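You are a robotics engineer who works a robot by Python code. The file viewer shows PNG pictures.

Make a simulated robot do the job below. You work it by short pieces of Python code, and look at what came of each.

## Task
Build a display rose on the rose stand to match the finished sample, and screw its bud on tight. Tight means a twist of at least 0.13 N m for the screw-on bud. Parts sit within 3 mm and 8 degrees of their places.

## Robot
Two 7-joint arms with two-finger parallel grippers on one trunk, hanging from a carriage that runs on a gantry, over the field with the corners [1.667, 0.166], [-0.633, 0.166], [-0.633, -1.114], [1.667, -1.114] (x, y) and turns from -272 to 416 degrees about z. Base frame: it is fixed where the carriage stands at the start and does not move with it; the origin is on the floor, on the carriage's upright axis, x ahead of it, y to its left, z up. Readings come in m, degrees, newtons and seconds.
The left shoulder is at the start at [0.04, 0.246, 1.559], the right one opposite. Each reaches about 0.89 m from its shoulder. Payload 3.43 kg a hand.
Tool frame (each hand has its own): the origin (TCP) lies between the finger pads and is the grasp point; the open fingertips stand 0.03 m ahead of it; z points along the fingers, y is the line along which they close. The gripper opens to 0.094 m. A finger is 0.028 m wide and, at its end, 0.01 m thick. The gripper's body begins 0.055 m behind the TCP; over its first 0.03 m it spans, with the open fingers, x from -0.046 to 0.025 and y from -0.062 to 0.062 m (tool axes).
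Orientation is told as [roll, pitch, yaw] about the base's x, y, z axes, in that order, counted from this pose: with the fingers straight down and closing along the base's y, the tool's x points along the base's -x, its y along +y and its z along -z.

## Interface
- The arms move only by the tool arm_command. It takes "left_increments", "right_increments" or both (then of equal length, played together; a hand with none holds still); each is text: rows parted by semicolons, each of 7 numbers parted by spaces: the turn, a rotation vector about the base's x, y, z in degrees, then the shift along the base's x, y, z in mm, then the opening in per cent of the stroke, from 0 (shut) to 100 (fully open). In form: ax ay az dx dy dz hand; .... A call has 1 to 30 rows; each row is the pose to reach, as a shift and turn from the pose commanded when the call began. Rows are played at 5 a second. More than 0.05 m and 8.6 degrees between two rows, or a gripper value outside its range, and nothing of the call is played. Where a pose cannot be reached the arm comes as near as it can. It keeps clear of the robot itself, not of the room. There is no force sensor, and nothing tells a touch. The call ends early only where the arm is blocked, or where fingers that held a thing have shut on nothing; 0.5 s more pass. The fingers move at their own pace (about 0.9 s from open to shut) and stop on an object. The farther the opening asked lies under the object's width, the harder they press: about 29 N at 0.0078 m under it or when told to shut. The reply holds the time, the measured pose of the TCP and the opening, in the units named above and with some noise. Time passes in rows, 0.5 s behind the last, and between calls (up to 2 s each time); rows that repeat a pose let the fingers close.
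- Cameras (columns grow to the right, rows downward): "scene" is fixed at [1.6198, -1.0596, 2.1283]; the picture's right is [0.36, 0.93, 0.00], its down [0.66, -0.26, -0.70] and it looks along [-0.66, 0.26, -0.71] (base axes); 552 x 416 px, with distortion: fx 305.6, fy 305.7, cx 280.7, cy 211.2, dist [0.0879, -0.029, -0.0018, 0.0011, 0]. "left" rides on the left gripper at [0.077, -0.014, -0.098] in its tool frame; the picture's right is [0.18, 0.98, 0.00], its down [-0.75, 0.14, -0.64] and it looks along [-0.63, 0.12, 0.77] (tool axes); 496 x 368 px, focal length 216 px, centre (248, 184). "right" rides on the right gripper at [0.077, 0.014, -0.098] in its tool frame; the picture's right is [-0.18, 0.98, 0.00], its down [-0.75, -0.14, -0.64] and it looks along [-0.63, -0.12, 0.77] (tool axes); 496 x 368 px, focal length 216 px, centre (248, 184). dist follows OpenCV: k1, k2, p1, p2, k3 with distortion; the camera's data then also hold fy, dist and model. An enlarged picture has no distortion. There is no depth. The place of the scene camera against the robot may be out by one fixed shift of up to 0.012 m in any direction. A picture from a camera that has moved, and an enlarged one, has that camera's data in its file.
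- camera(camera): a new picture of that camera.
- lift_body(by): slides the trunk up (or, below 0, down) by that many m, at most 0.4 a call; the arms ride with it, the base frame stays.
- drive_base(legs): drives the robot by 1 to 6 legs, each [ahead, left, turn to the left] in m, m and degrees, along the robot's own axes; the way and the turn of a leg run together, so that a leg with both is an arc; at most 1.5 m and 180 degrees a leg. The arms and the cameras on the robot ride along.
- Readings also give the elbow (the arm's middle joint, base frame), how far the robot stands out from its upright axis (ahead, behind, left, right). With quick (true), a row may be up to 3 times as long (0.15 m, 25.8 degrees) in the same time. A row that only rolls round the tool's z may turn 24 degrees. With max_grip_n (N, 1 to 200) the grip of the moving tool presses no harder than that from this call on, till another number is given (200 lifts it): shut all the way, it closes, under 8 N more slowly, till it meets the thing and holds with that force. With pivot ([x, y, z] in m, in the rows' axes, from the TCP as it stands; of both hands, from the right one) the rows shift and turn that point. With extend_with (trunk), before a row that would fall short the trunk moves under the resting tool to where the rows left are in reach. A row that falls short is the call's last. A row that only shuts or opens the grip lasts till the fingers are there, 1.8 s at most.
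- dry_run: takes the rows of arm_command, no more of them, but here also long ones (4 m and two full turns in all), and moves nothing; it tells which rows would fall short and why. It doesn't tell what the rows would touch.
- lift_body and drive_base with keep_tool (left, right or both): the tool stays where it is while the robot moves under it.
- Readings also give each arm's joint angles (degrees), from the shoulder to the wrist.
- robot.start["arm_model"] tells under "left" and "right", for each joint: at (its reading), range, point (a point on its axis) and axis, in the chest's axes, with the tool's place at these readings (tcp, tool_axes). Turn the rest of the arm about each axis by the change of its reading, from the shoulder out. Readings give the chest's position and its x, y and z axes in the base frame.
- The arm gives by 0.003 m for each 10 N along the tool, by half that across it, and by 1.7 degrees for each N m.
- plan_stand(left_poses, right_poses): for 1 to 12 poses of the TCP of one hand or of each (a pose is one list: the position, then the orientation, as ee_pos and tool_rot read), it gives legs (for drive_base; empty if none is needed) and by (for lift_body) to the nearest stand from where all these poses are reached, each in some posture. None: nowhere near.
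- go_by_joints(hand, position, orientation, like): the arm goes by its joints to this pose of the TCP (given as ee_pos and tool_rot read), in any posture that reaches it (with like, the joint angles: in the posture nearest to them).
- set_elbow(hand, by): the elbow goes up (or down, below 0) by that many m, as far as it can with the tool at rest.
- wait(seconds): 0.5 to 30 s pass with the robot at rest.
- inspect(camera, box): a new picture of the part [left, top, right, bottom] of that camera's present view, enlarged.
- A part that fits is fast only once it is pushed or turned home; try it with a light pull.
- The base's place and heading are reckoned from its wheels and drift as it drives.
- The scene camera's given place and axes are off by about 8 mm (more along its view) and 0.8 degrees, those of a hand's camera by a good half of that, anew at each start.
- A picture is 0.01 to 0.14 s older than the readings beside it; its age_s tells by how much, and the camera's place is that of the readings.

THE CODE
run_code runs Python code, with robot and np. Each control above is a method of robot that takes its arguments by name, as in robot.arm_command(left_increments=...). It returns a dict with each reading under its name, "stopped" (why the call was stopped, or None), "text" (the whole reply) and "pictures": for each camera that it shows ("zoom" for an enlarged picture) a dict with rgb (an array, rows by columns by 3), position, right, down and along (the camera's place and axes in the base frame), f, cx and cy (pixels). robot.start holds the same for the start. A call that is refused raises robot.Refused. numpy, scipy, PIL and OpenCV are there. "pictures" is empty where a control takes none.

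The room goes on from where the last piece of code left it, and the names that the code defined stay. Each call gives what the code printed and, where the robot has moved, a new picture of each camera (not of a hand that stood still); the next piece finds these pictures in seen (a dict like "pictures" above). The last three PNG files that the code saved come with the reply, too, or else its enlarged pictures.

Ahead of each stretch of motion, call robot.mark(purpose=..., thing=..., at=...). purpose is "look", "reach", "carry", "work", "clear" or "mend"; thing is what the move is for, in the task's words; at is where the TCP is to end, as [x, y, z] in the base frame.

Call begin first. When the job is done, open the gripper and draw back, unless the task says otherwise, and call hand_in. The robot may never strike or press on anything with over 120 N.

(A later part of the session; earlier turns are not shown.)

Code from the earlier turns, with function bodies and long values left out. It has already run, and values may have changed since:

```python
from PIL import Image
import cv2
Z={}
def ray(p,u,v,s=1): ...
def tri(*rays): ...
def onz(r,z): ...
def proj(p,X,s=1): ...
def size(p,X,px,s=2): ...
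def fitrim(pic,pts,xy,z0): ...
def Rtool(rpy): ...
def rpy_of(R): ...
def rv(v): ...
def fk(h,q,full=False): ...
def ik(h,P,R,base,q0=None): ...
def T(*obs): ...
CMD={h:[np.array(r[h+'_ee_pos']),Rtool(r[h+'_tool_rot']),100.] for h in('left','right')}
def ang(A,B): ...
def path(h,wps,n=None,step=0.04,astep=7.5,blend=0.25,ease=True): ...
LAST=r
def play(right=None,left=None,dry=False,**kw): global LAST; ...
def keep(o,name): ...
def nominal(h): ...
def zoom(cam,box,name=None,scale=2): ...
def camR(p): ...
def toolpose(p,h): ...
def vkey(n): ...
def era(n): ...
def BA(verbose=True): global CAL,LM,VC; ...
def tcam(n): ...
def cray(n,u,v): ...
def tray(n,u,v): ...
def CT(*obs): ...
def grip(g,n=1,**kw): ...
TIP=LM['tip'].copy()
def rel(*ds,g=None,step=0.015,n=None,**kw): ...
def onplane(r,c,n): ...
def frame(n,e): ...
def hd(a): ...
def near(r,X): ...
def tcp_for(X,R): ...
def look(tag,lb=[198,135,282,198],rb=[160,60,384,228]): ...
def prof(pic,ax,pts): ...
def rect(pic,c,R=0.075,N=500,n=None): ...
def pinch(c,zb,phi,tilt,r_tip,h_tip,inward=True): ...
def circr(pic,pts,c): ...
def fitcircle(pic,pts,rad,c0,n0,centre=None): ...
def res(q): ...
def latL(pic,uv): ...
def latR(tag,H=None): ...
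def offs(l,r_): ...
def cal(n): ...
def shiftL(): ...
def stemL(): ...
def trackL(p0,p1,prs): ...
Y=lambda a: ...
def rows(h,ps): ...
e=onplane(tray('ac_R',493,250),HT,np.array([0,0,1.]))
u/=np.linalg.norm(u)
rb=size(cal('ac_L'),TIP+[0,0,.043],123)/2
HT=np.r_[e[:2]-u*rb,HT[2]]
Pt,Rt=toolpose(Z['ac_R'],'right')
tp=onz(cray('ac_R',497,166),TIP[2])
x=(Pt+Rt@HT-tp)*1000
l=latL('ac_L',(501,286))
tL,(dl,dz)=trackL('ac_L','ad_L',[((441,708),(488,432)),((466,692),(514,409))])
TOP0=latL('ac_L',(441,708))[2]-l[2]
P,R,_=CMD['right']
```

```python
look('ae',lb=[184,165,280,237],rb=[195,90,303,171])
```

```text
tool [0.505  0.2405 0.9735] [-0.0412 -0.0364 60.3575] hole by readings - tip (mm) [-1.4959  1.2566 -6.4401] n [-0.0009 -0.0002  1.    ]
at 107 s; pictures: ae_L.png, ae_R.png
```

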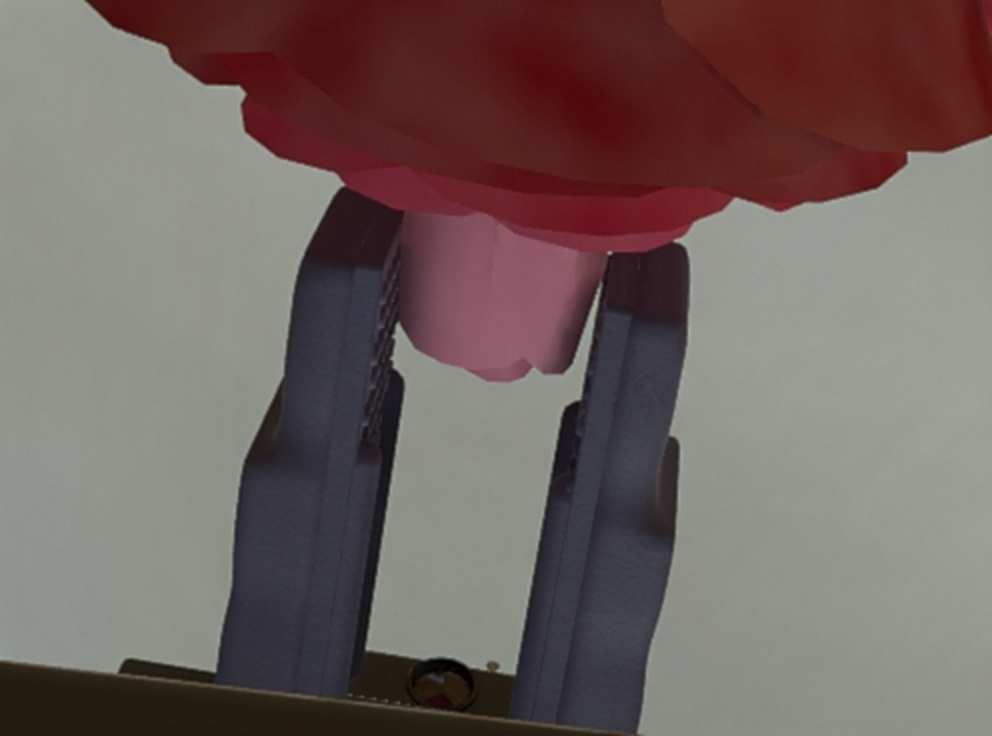

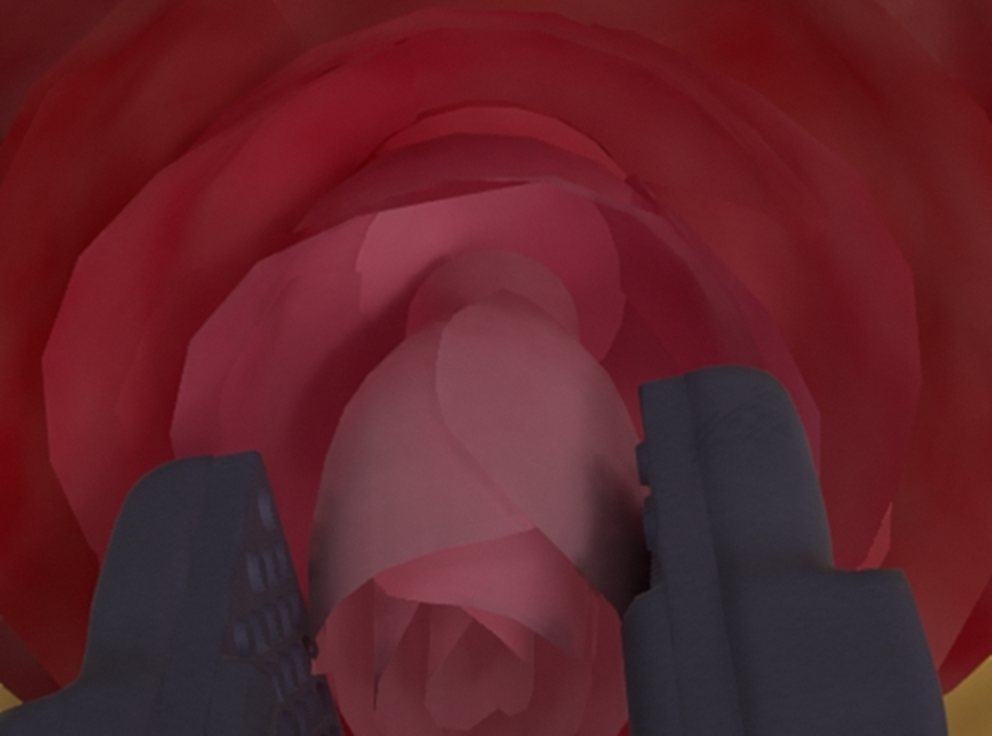

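```python
P,R,_=CMD['right']
o=play([[P+np.array(d)/1000,R,0] for d in([0.2,-0.1,-2],[0.2,-0.1,-4])])
```

```text
right pos [0.5072, 0.2394, 0.9724] rot [0.0, -0.1, 60.2] w 0.0258 err mm [ 0.9 -0.6  2. ] deg 0.22 q [82.1, -8.5, -119.5, 88.2, -61.5, -6.9, -143.7]
t 107.5 stopped None chest [0.5818, -0.1021, 1.4384]
at 108 s; pictures: scene
```

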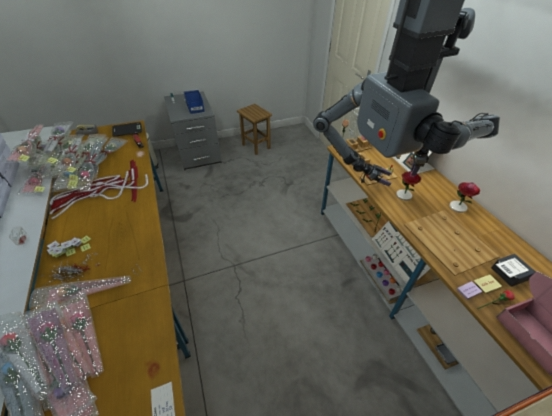

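```python
look('af',lb=[184,165,280,237],rb=[195,90,303,171])
```

```text
tool [0.5051 0.2407 0.9731] [-0.0161 -0.0531 60.3102] hole by readings - tip (mm) [-1.3867  1.4959 -6.8236] n [-0.0007 -0.0007  1.    ]
at 108 s; pictures: af_L.png, af_R.png
```

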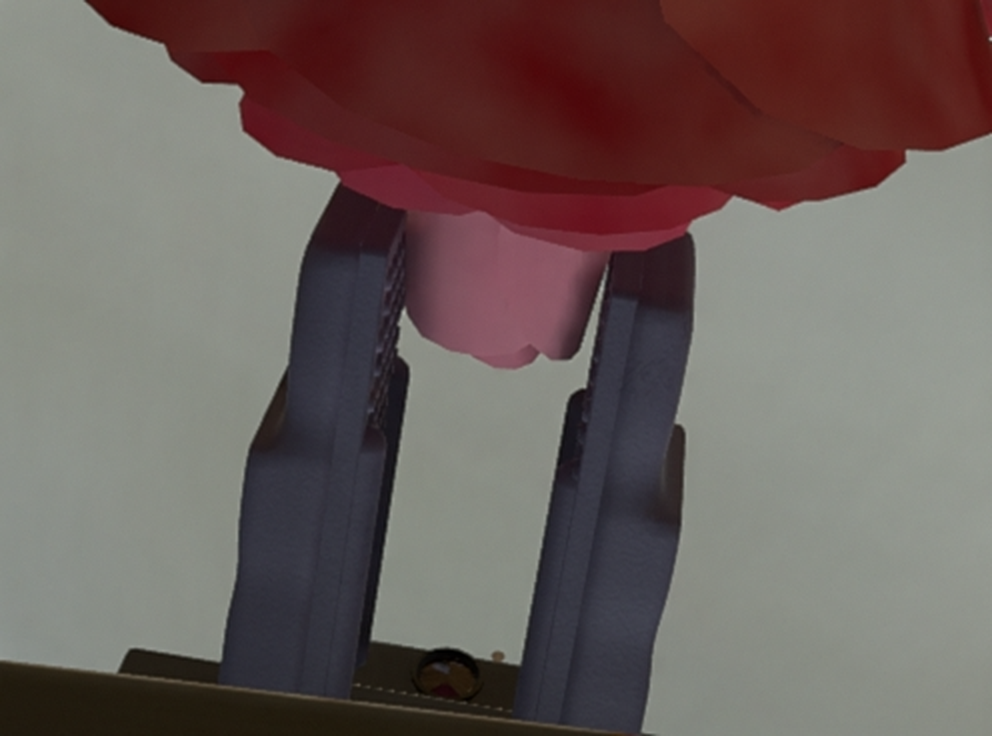

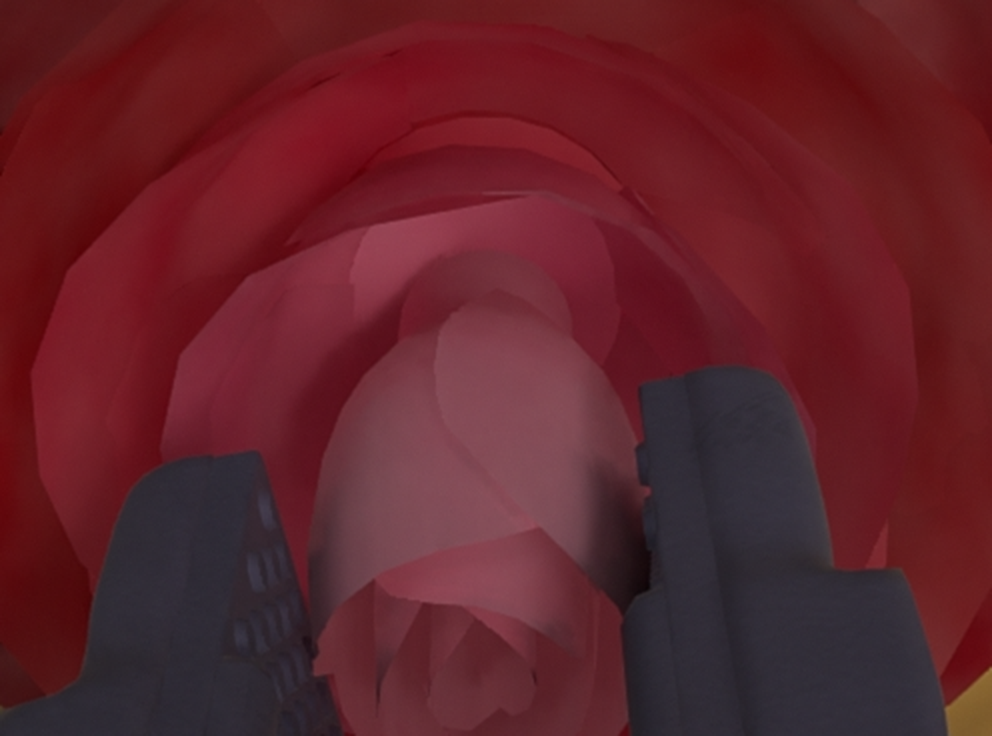

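```python
YAW=420
def turn(deg,dz,per=20,g=None,dxy=(0,0),**kw):
    global YAW
    P,R,G=CMD['right'];N=int(np.ceil(abs(deg)/per))+1;w=np.ones(N);w[0]=w[-1]=.5;t=np.cumsum(w)/w.sum()
    o=play([[P+np.array([dxy[0],dxy[1],dz])*s/1000,Y(YAW+deg*s),G if g is None else g] for s in t],**kw);YAW+=deg;print('YAW',YAW,'cmd',CMD['right'][0]);return o
zoom('left',[195,0,323,96],'base0',None)
o=turn(-120,-0.4,per=15)
```

```text
right pos [0.5073, 0.2403, 0.9721] rot [0.0, 0.5, -59.5] w 0.0258 err mm [1.  0.3 2.1] deg 0.71 q [72.9, -4.3, -108.3, 86.1, -71.8, -16.3, -30.4]
t 109.7 stopped None chest [0.5819, -0.1019, 1.4378]
YAW 300 cmd [0.5063 0.24   0.97  ]
at 110 s; pictures: scene, right, base0.png
```

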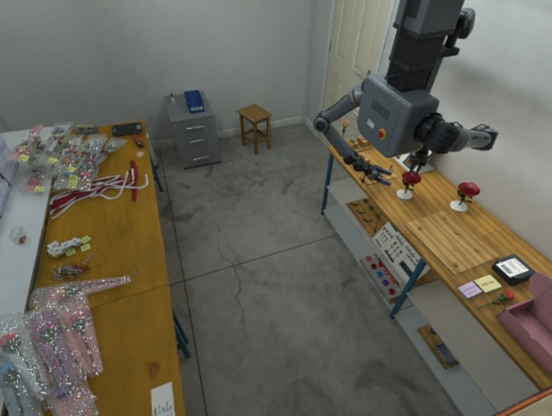

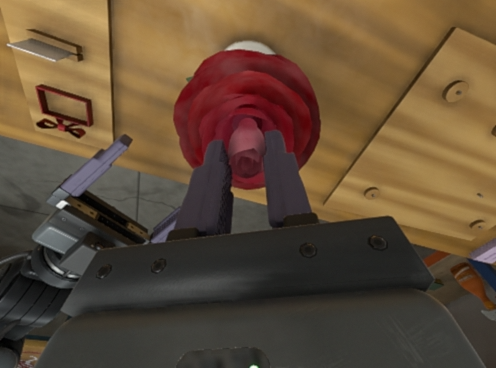

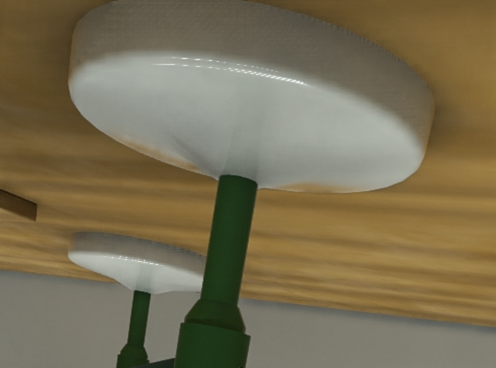

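```python
look('ag',lb=[184,165,280,237],rb=[195,90,303,171]);zoom('left',[165,75,325,195],'ag_L2',2)
```

```text
tool [0.5062 0.2405 0.9719] [  0.1021   0.4185 -59.3682] hole by readings - tip (mm) [ 0.5321  1.2429 -7.9814] n [ 0.0022 -0.0072  1.    ]
at 110 s; pictures: ag_L.png, ag_R.png, ag_L2.png
```

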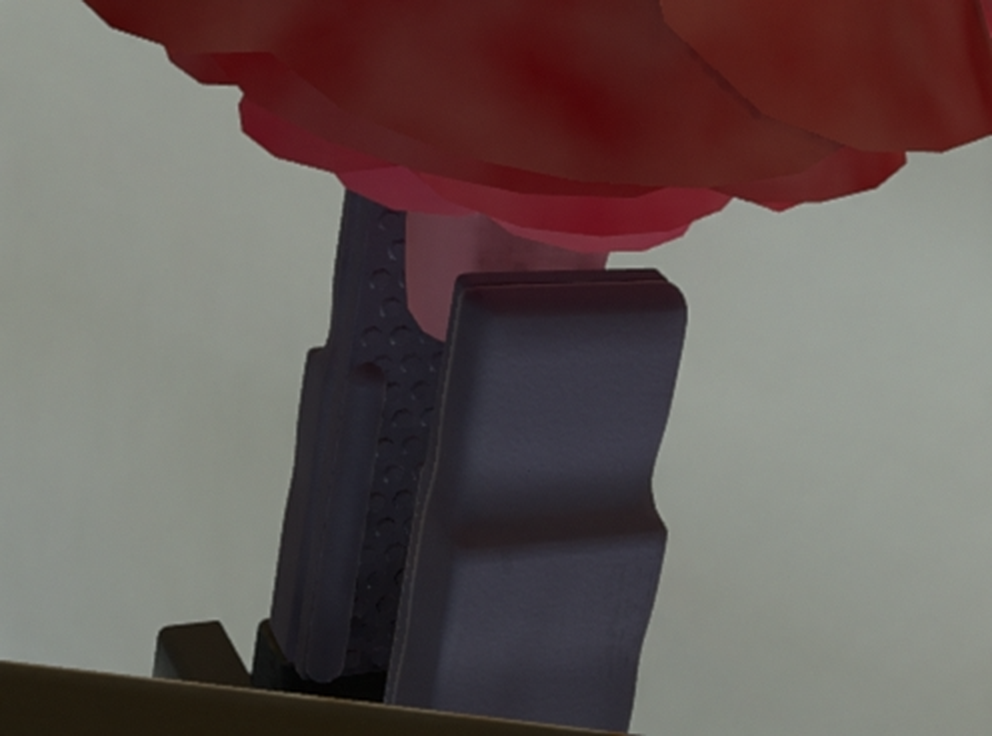

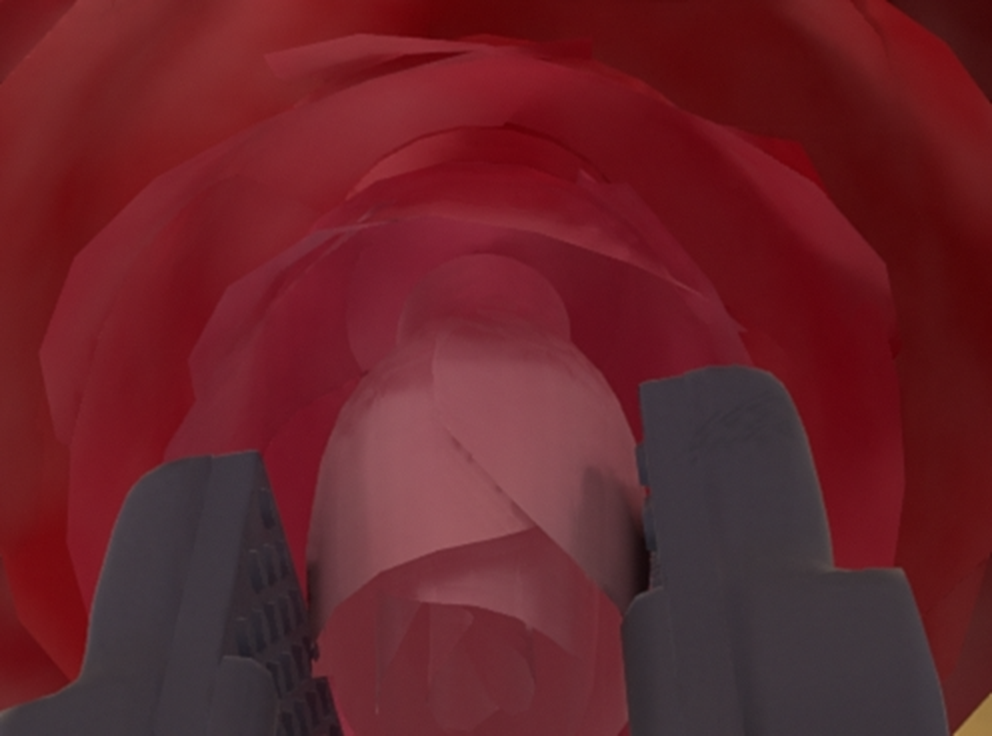

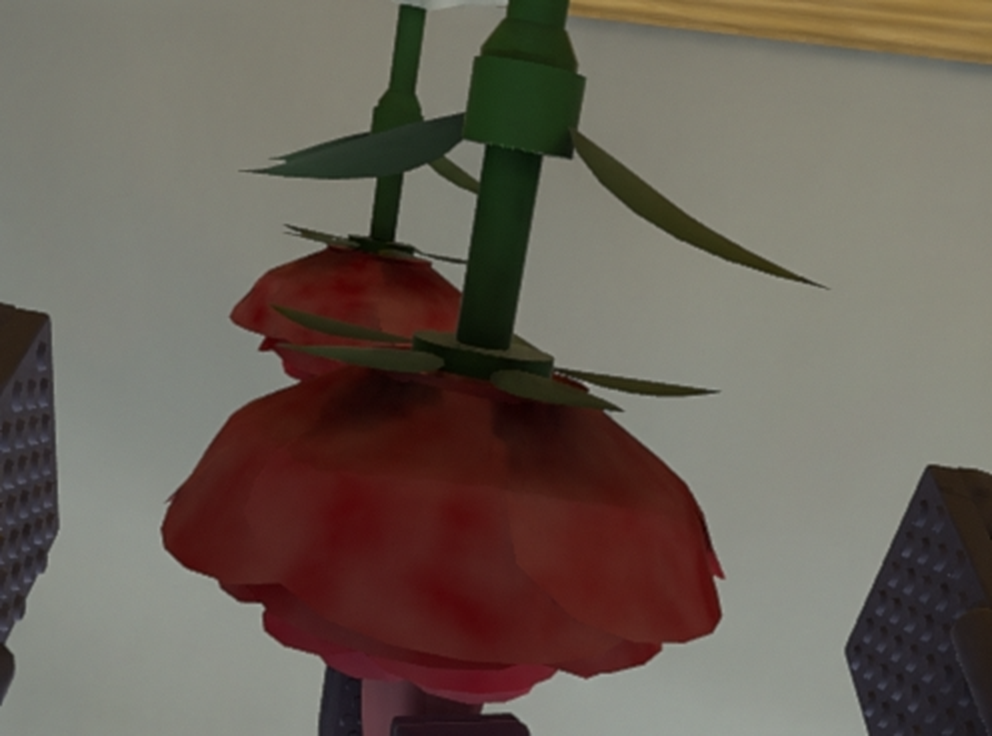

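```python
o=turn(-190,-0.6,per=20)
```

```text
right pos [0.5062, 0.2394, 0.9706] rot [-0.2, 0.3, 110.6] w 0.0258 err mm [-0.1 -0.6  1.2] deg 0.7 q [69.4, -3.5, -104.0, 84.3, -75.6, -19.1, 157.0]
t 112.2 stopped None chest [0.5819, -0.1022, 1.4378]
YAW 110 cmd [0.5063 0.24   0.9694]
at 112 s; pictures: scene, right
```

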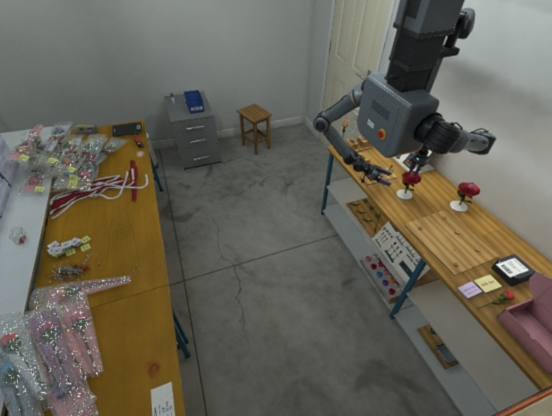

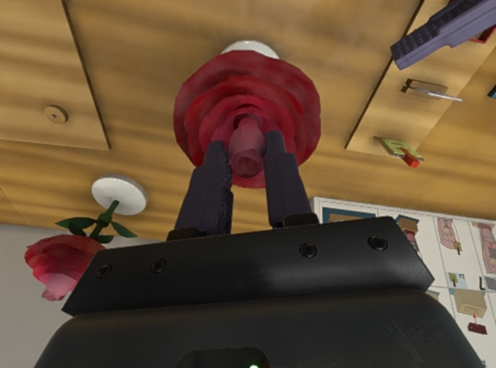

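```python
look('ah',lb=[184,165,280,237],rb=[195,90,303,171])
```

```text
tool [0.5049 0.2405 0.9707] [ -0.2178   0.3362 110.6789] hole by readings - tip (mm) [-1.5291  0.3417 -9.1954] n [-0.0056  0.0041  1.    ]
at 112 s; pictures: ah_L.png, ah_R.png
```

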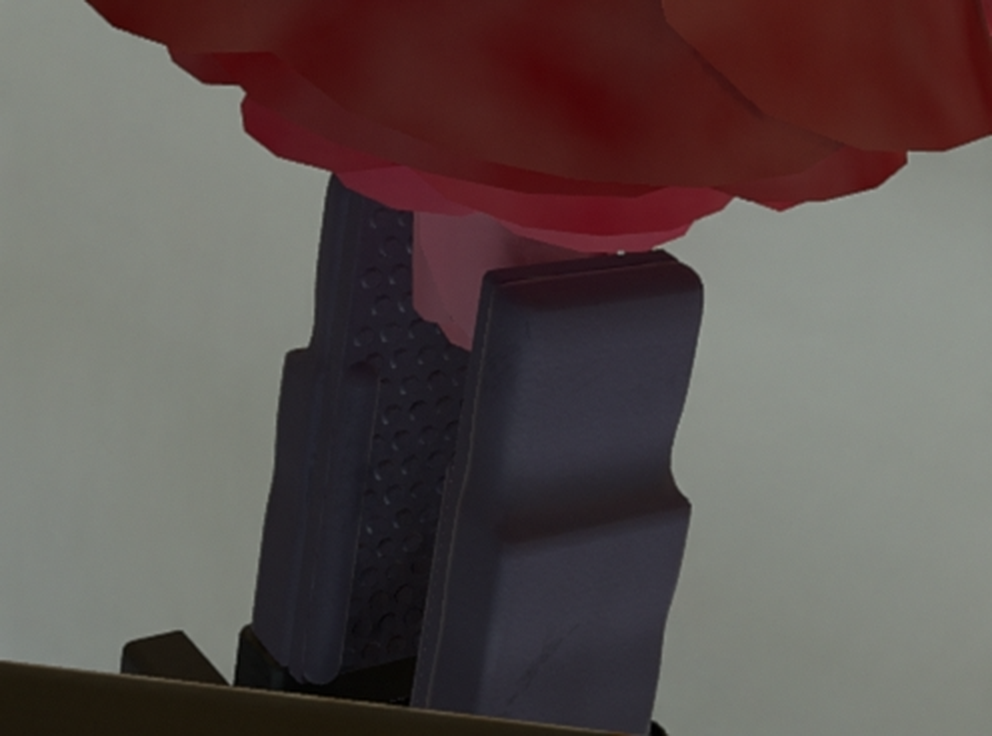

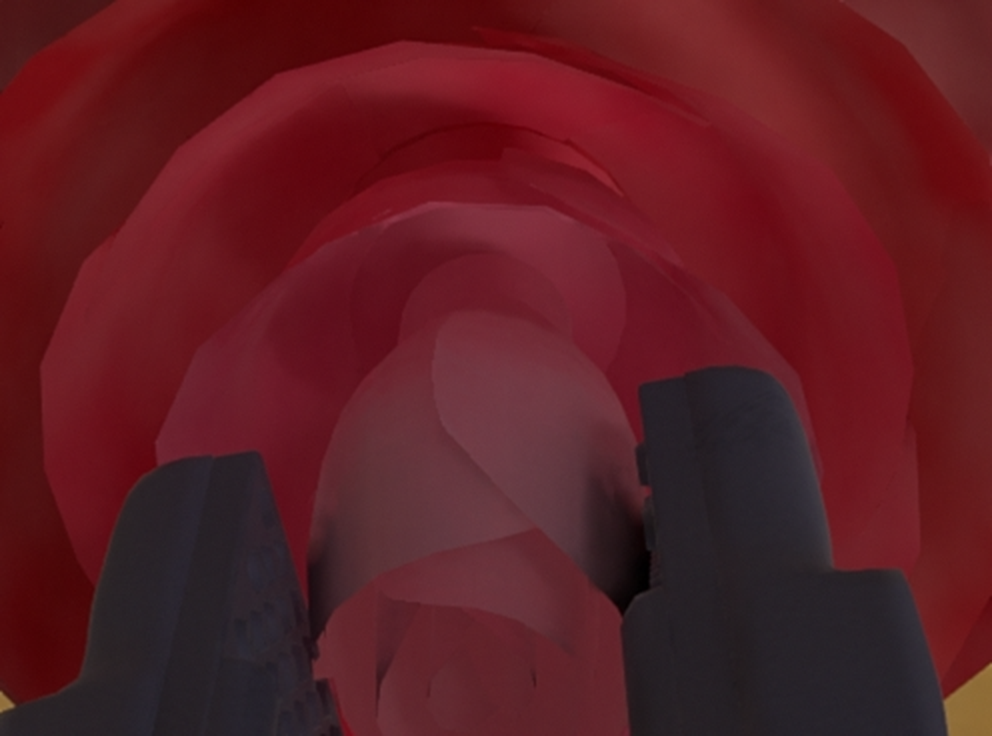

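```python
o=grip(42)
o=turn(320,1.0,per=23)
```

```text
right pos [0.5063, 0.2403, 0.9674] rot [0.1, 0.1, 110.3] w 0.04 err mm [-0.   0.3 -2. ] deg 0.33 q [69.2, -3.2, -104.0, 84.5, -75.2, -19.4, 157.1]
t 113.2 stopped None chest [0.582, -0.1023, 1.4377]
right pos [0.5078, 0.2405, 0.9694] rot [0.2, -0.2, 70.4] w 0.04 err mm [ 1.5  0.5 -1. ] deg 0.49 q [86.4, -11.1, -125.4, 89.5, -55.2, -3.5, -150.1]
t 116.7 stopped None chest [0.58, -0.1015, 1.4397]
YAW 430 cmd [0.5063 0.24   0.9704]
at 117 s; pictures: scene, right
```

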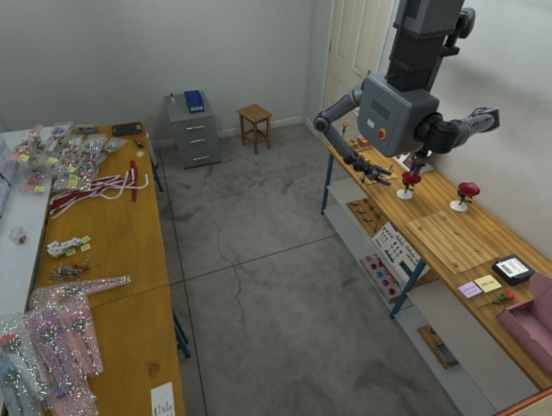

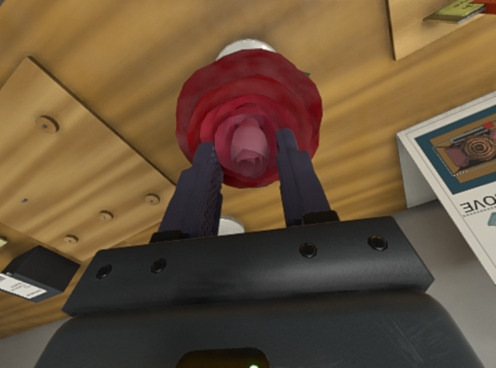

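```python
look('ai',lb=[184,165,280,237],rb=[195,90,303,171])
```

```text
tool [0.5073 0.24   0.9705] [ 0.2715 -0.0608 70.4905] hole by readings - tip (mm) [ 0.3534  0.8091 -9.3795] n [ 0.0041 -0.0026  1.    ]
at 117 s; pictures: ai_L.png, ai_R.png
```

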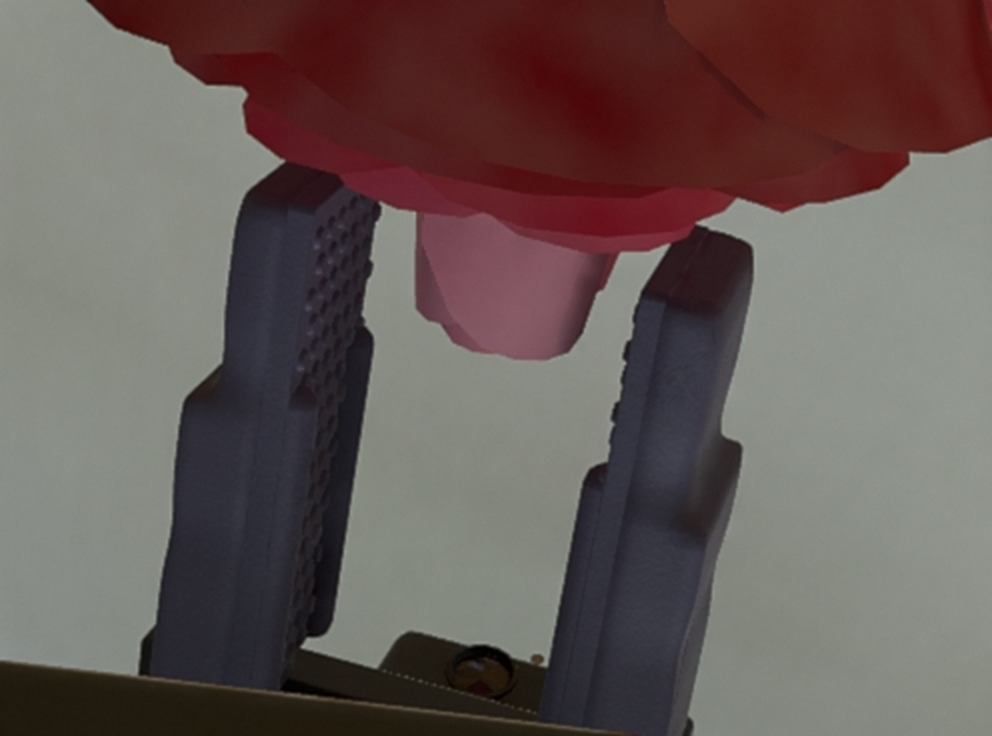

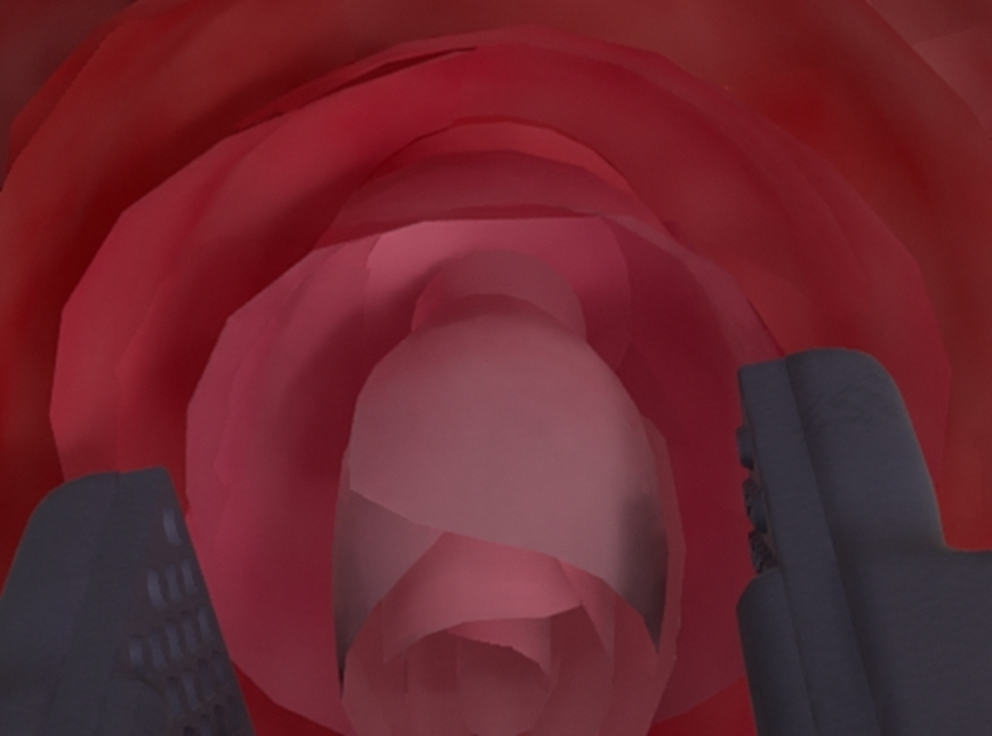

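```python
P,R,_=CMD['right'];P=P+[-0.0007,0.0002,0]
o=play([[P,R,36],[P,R,0]])
zoom('right',[195,90,303,171],'aj0',2)
o=turn(-190,-1.1,per=20)
```

```text
right pos [0.5062, 0.2386, 0.9699] rot [0.2, -0.2, 70.4] w 0.0255 err mm [ 0.6 -1.6 -0.5] deg 0.49 q [86.4, -11.3, -125.4, 89.1, -55.2, -3.3, -150.2]
t 118.2 stopped None chest [0.58, -0.1015, 1.4397]
right pos [0.506, 0.2396, 0.9696] rot [0.1, 0.1, -119.9] w 0.0255 err mm [ 0.4 -0.6  0.3] deg 0.17 q [72.3, -4.4, -108.1, 85.1, -72.0, -16.1, 29.2]
t 120.8 stopped None chest [0.5824, -0.1027, 1.4381]
YAW 240 cmd [0.5056 0.2402 0.9693]
at 121 s; pictures: scene, right, aj0.png
```

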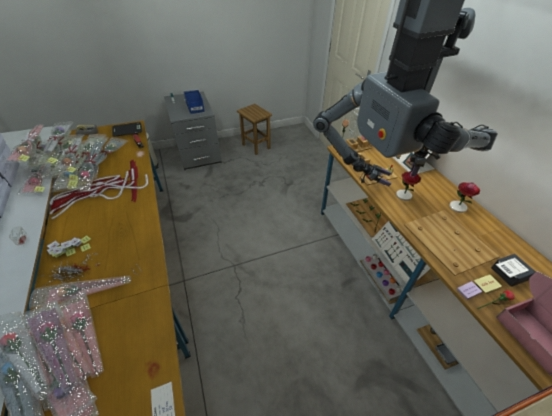

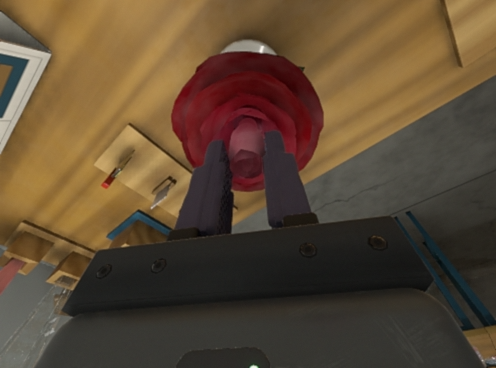

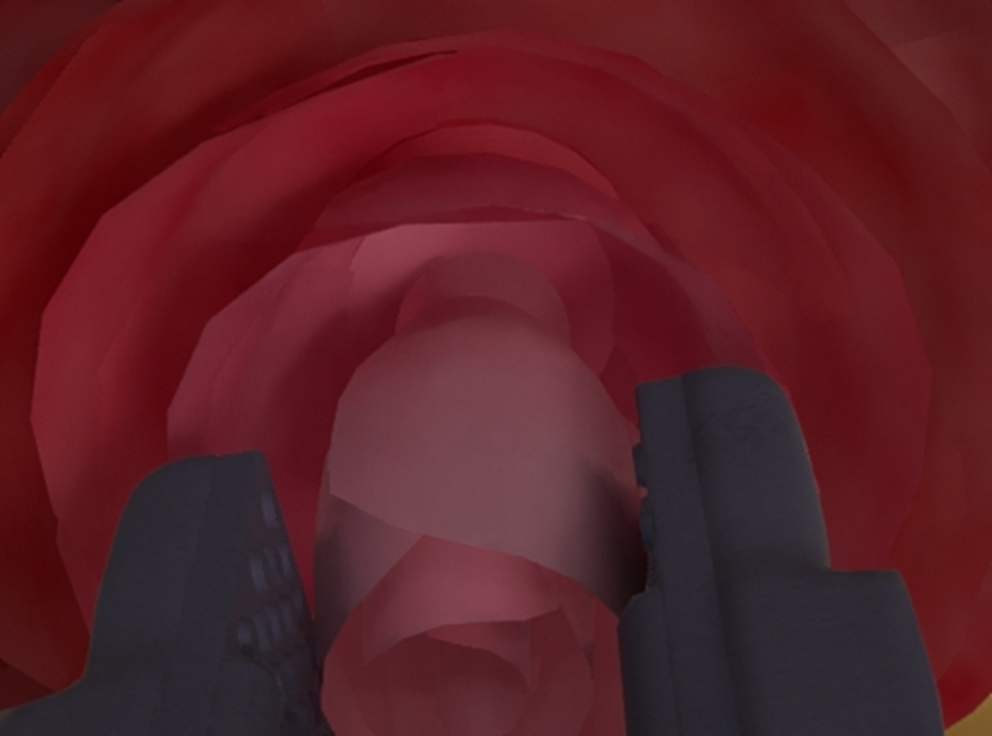

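```python
look('aj',lb=[184,165,280,237],rb=[195,90,303,171])
```

```text
tool [0.5059 0.2395 0.9689] [   0.2307   -0.0275 -119.7104] hole by readings - tip (mm) [  0.3846  -1.0835 -11.0152] n [-0.0033  0.0024  1.    ]
at 121 s; pictures: aj_L.png, aj_R.png
```

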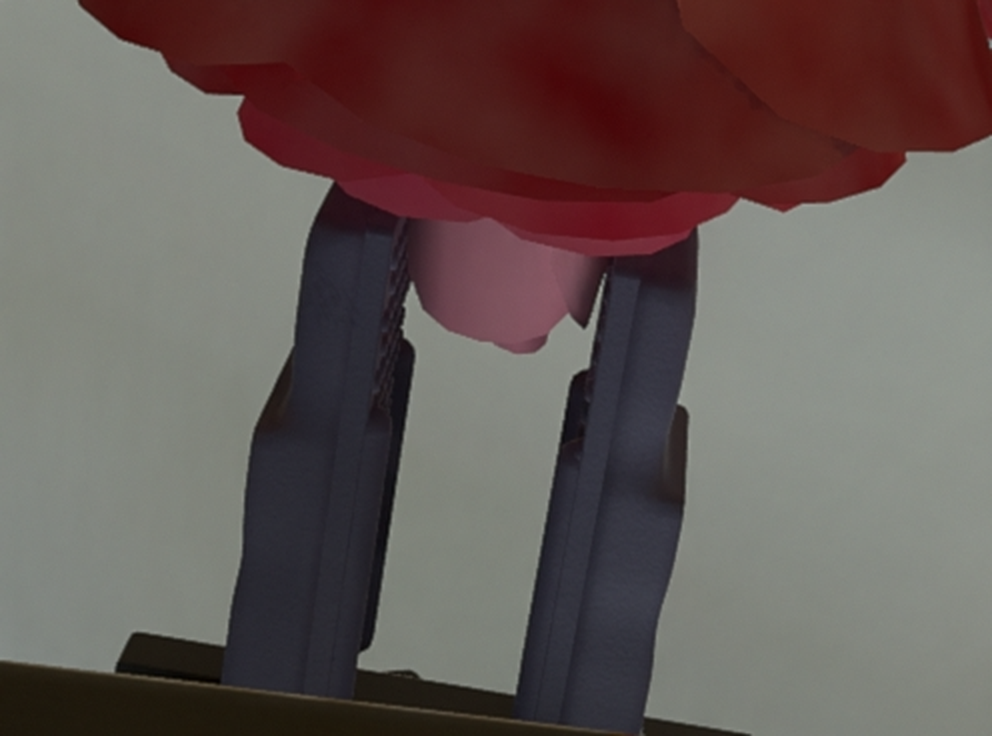

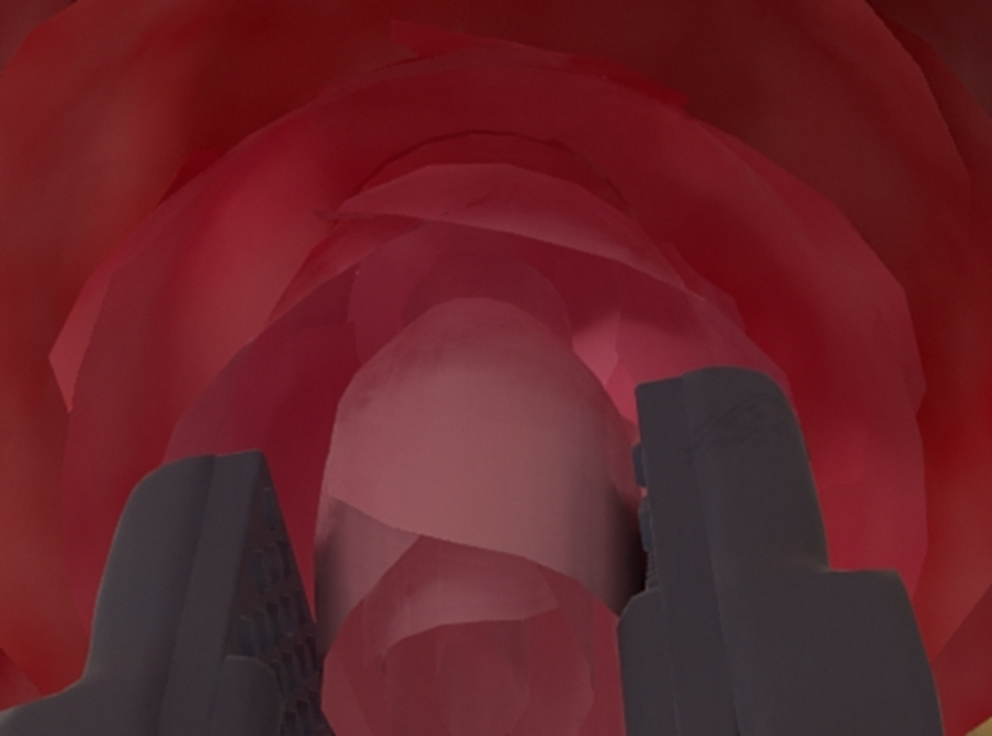

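```python
zoom('left',[165,75,325,195],'aj_L2',2)
zoom('left',[195,0,323,96],'base1',None)
def ov(a,b,name):
    A=cv2.cvtColor(Z[a]['rgb'],cv2.COLOR_RGB2GRAY).astype(float);B=cv2.cvtColor(Z[b]['rgb'],cv2.COLOR_RGB2GRAY).astype(float)
    A*=120/A.mean();B*=120/B.mean()
    im=Image.fromarray(np.clip(np.dstack([A,B,B]),0,255).astype('u1'));im.resize((im.width*2,im.height*2),Image.LANCZOS).save(name+'.png')
ov('base0','base1','ov1');ov('ag_L2','aj_L2','ov2');zoom('left',[165,75,325,195],'aj_L2',2)
print(LAST['left_ee_pos'],LAST['left_tool_rot'],LAST['left_joint angles'],LAST['robot x, y, heading'])
```

```text
[0.427, 0.1221, 0.8838] [0.2, -70.2, 54.8] [-40.7, 33.1, -29.1, 101.4, 7.3, 18.6, 7.6] [0.58, -0.098, 89.5]
at 121 s; pictures: ov1.png, ov2.png, aj_L2.png
```

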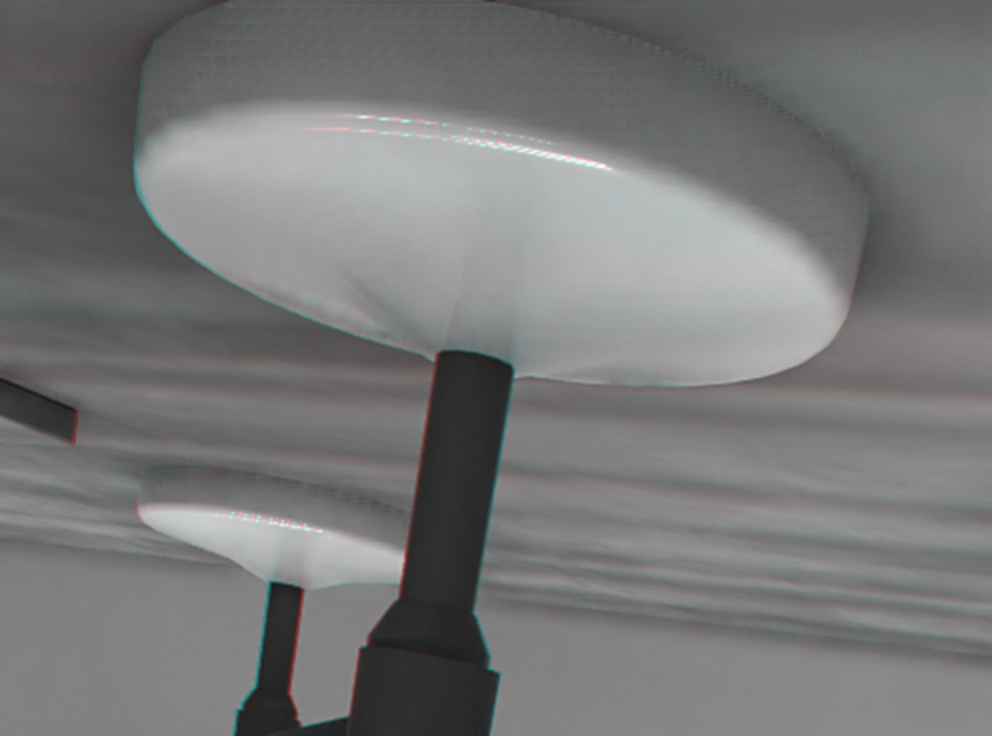

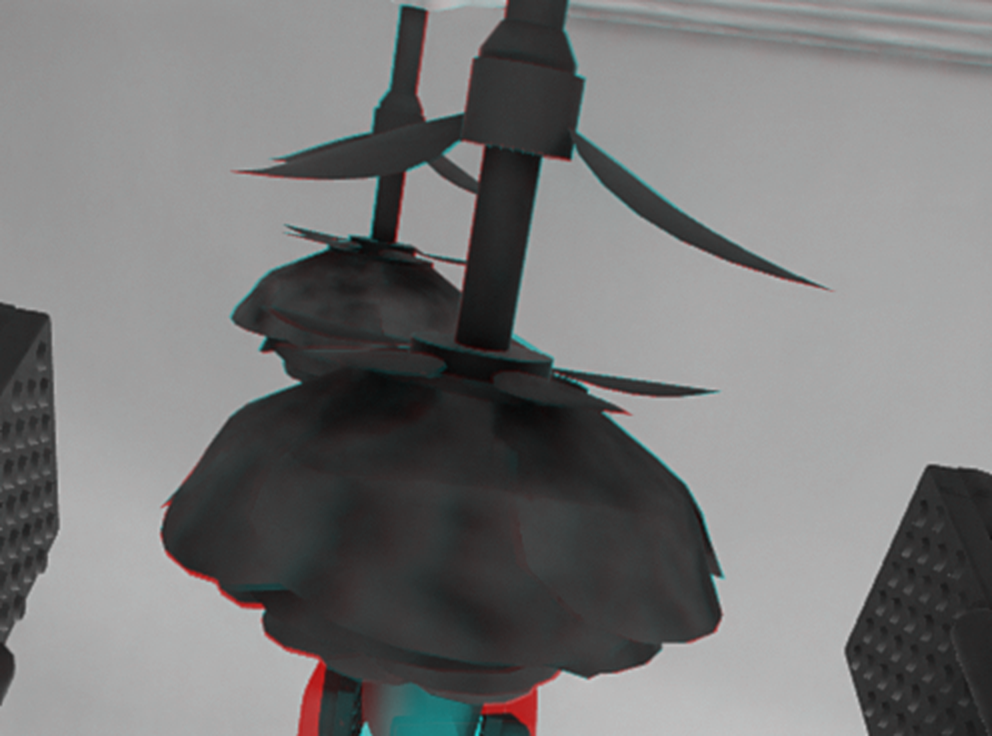

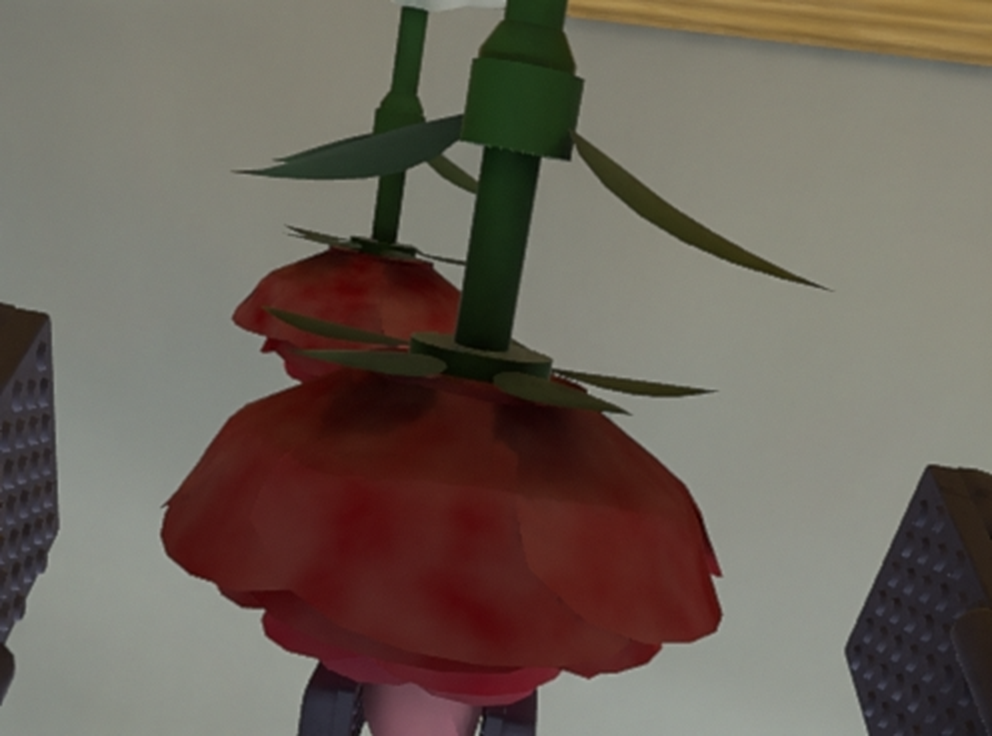

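```python
print(prof('base1',TIP,[(136,160),(150,205),(436,358),(516,377),(845,322),(866,200)]))
zoom('left',[205,10,289,73],'base2',2)
CMD['left'][0]=np.array([0.4265,0.1216,0.884]);CMD['left'][1]=Rtool([0.2,-70.2,54.8])
d55=hd(55);RL=Rtool([0,-52,55]);C0=np.array([0.506,0.2393,0])
zc=0.776
WL=[(C0-0.095*d55+[0,0,0.825],RL,44),(C0-0.040*d55+[0,0,zc+0.0292+0.007],RL,42)]
pl=path('left',WL,step=0.025,astep=5);play(None,pl+[[WL[1][0]-[0,0,.012],RL,42]],dry=True)
for p in pl: print(p[0],'housing',p[0]+p[1]@[0.11,-0.014,-0.105],'box',(p[0]+p[1]@[-0.046,0,-0.055]-C0)@d55,(p[0]+p[1]@[-0.046,0,-0.055])[2])
# extent of the camera housing, from the earlier side picture of the right hand
Pt,Rt=toolpose(Z['v_R'],'right')
for uv in [(144,663),(245,587),(330,660),(225,736)]: print(Rt.T@(onplane(cray('v_L',*uv),Pt+Rt@[0,.014,0],Rt[:,1])-Pt))
for uv in [(697,535),(733,640),(668,447),(692,515)]: print(Rt.T@(onplane(cray('v_L',*uv),Pt+Rt@[0,.02,0],Rt[:,1])-Pt))
```

```text
[(49.3, 767.9), (46.8, 772.6), (6.1, 783.3), (5.1, 783.6), (48.0, 769.4), (47.1, 755.3)]
every row is in reach
[0.4299 0.127  0.876 ] housing [0.3616 0.0053 0.814 ] box -0.16914294419547418 0.9394373664496293
[0.4366 0.1378 0.8601] housing [0.3657 0.0121 0.8102] box -0.15088879267579736 0.9261376104256522
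[0.4434 0.1485 0.8442] housing [0.3703 0.0198 0.8067] box -0.13242924168762626 0.9123520415838832
[0.4506 0.1598 0.8288] housing [0.376  0.0289 0.8042] box -0.11313612284480142 0.8986830950479375
[0.4625 0.1771 0.8206] housing [0.3876 0.0458 0.7985] box -0.0909283198977174 0.8906666830965186
[0.4762 0.1967 0.815 ] housing [0.4014 0.0654 0.7929] box -0.06698954902149873 0.8850954782380531
[0.4831 0.2065 0.8122] housing [0.4082 0.0753 0.7902] box -0.05502016358338941 0.8823098758088205
[ 0.1031  0.014  -0.1151]
[ 0.0777  0.014  -0.0935]
[ 0.0643  0.014  -0.1109]
[ 0.0917  0.014  -0.1322]
[-0.0404  0.02   -0.0656]
[-0.0413  0.02   -0.098 ]
[-0.04    0.02   -0.0386]
[-0.0408  0.02   -0.0594]
at 121 s; pictures: scene, base2.png
```

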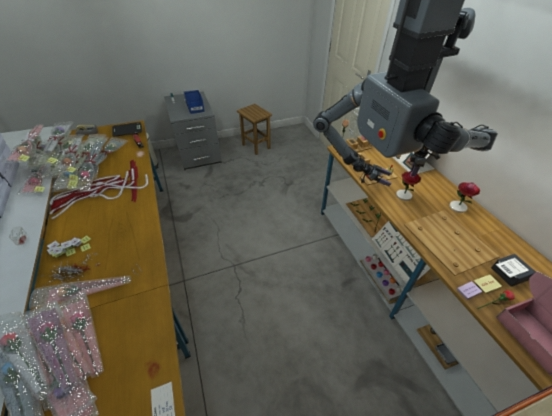

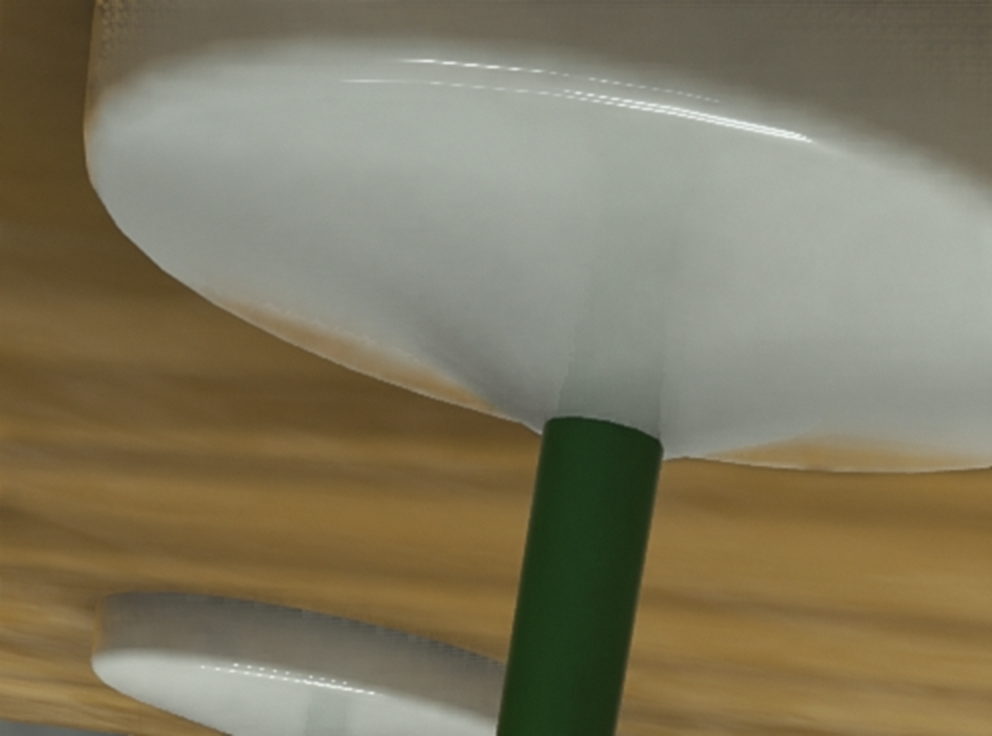

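```python
robot.mark(purpose='reach',thing='rose stand',at=list(C0-0.040*d55+[0,0,0.80]))
o=play(None,pl)
```

```text
left pos [0.4826, 0.2069, 0.8111] rot [-0.2, -51.6, 55.1] w 0.0405 err mm [-0.5  0.4 -1.1] deg 0.42 q [-22.5, 22.5, -33.2, 91.7, 0.4, -9.1, 6.7]
t 123.1 stopped None chest [0.5822, -0.1027, 1.4381]
at 123 s; pictures: scene, left
```

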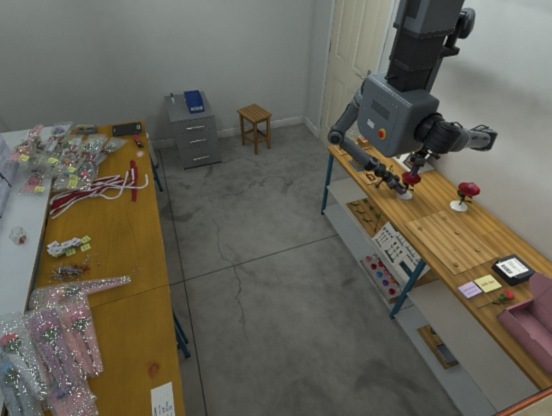

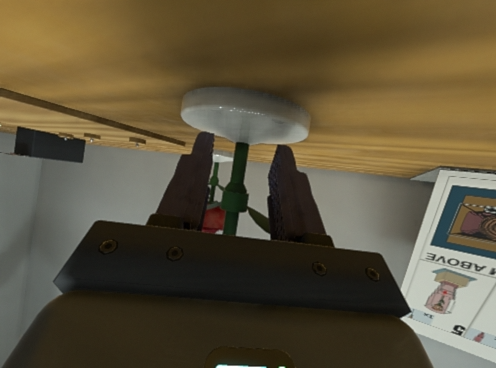

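```python
zoom('left',[140,85,360,250],'ak_L',2)
zoom('scene',[372,158,432,203],'ak_S',2)
zoom('right',[150,20,390,200],'ak_R',2)
print(toolpose(Z['ak_L'],'left')[0])
```

```text
[0.4834 0.2062 0.8114]
at 123 s; pictures: ak_L.png, ak_S.png, ak_R.png
```

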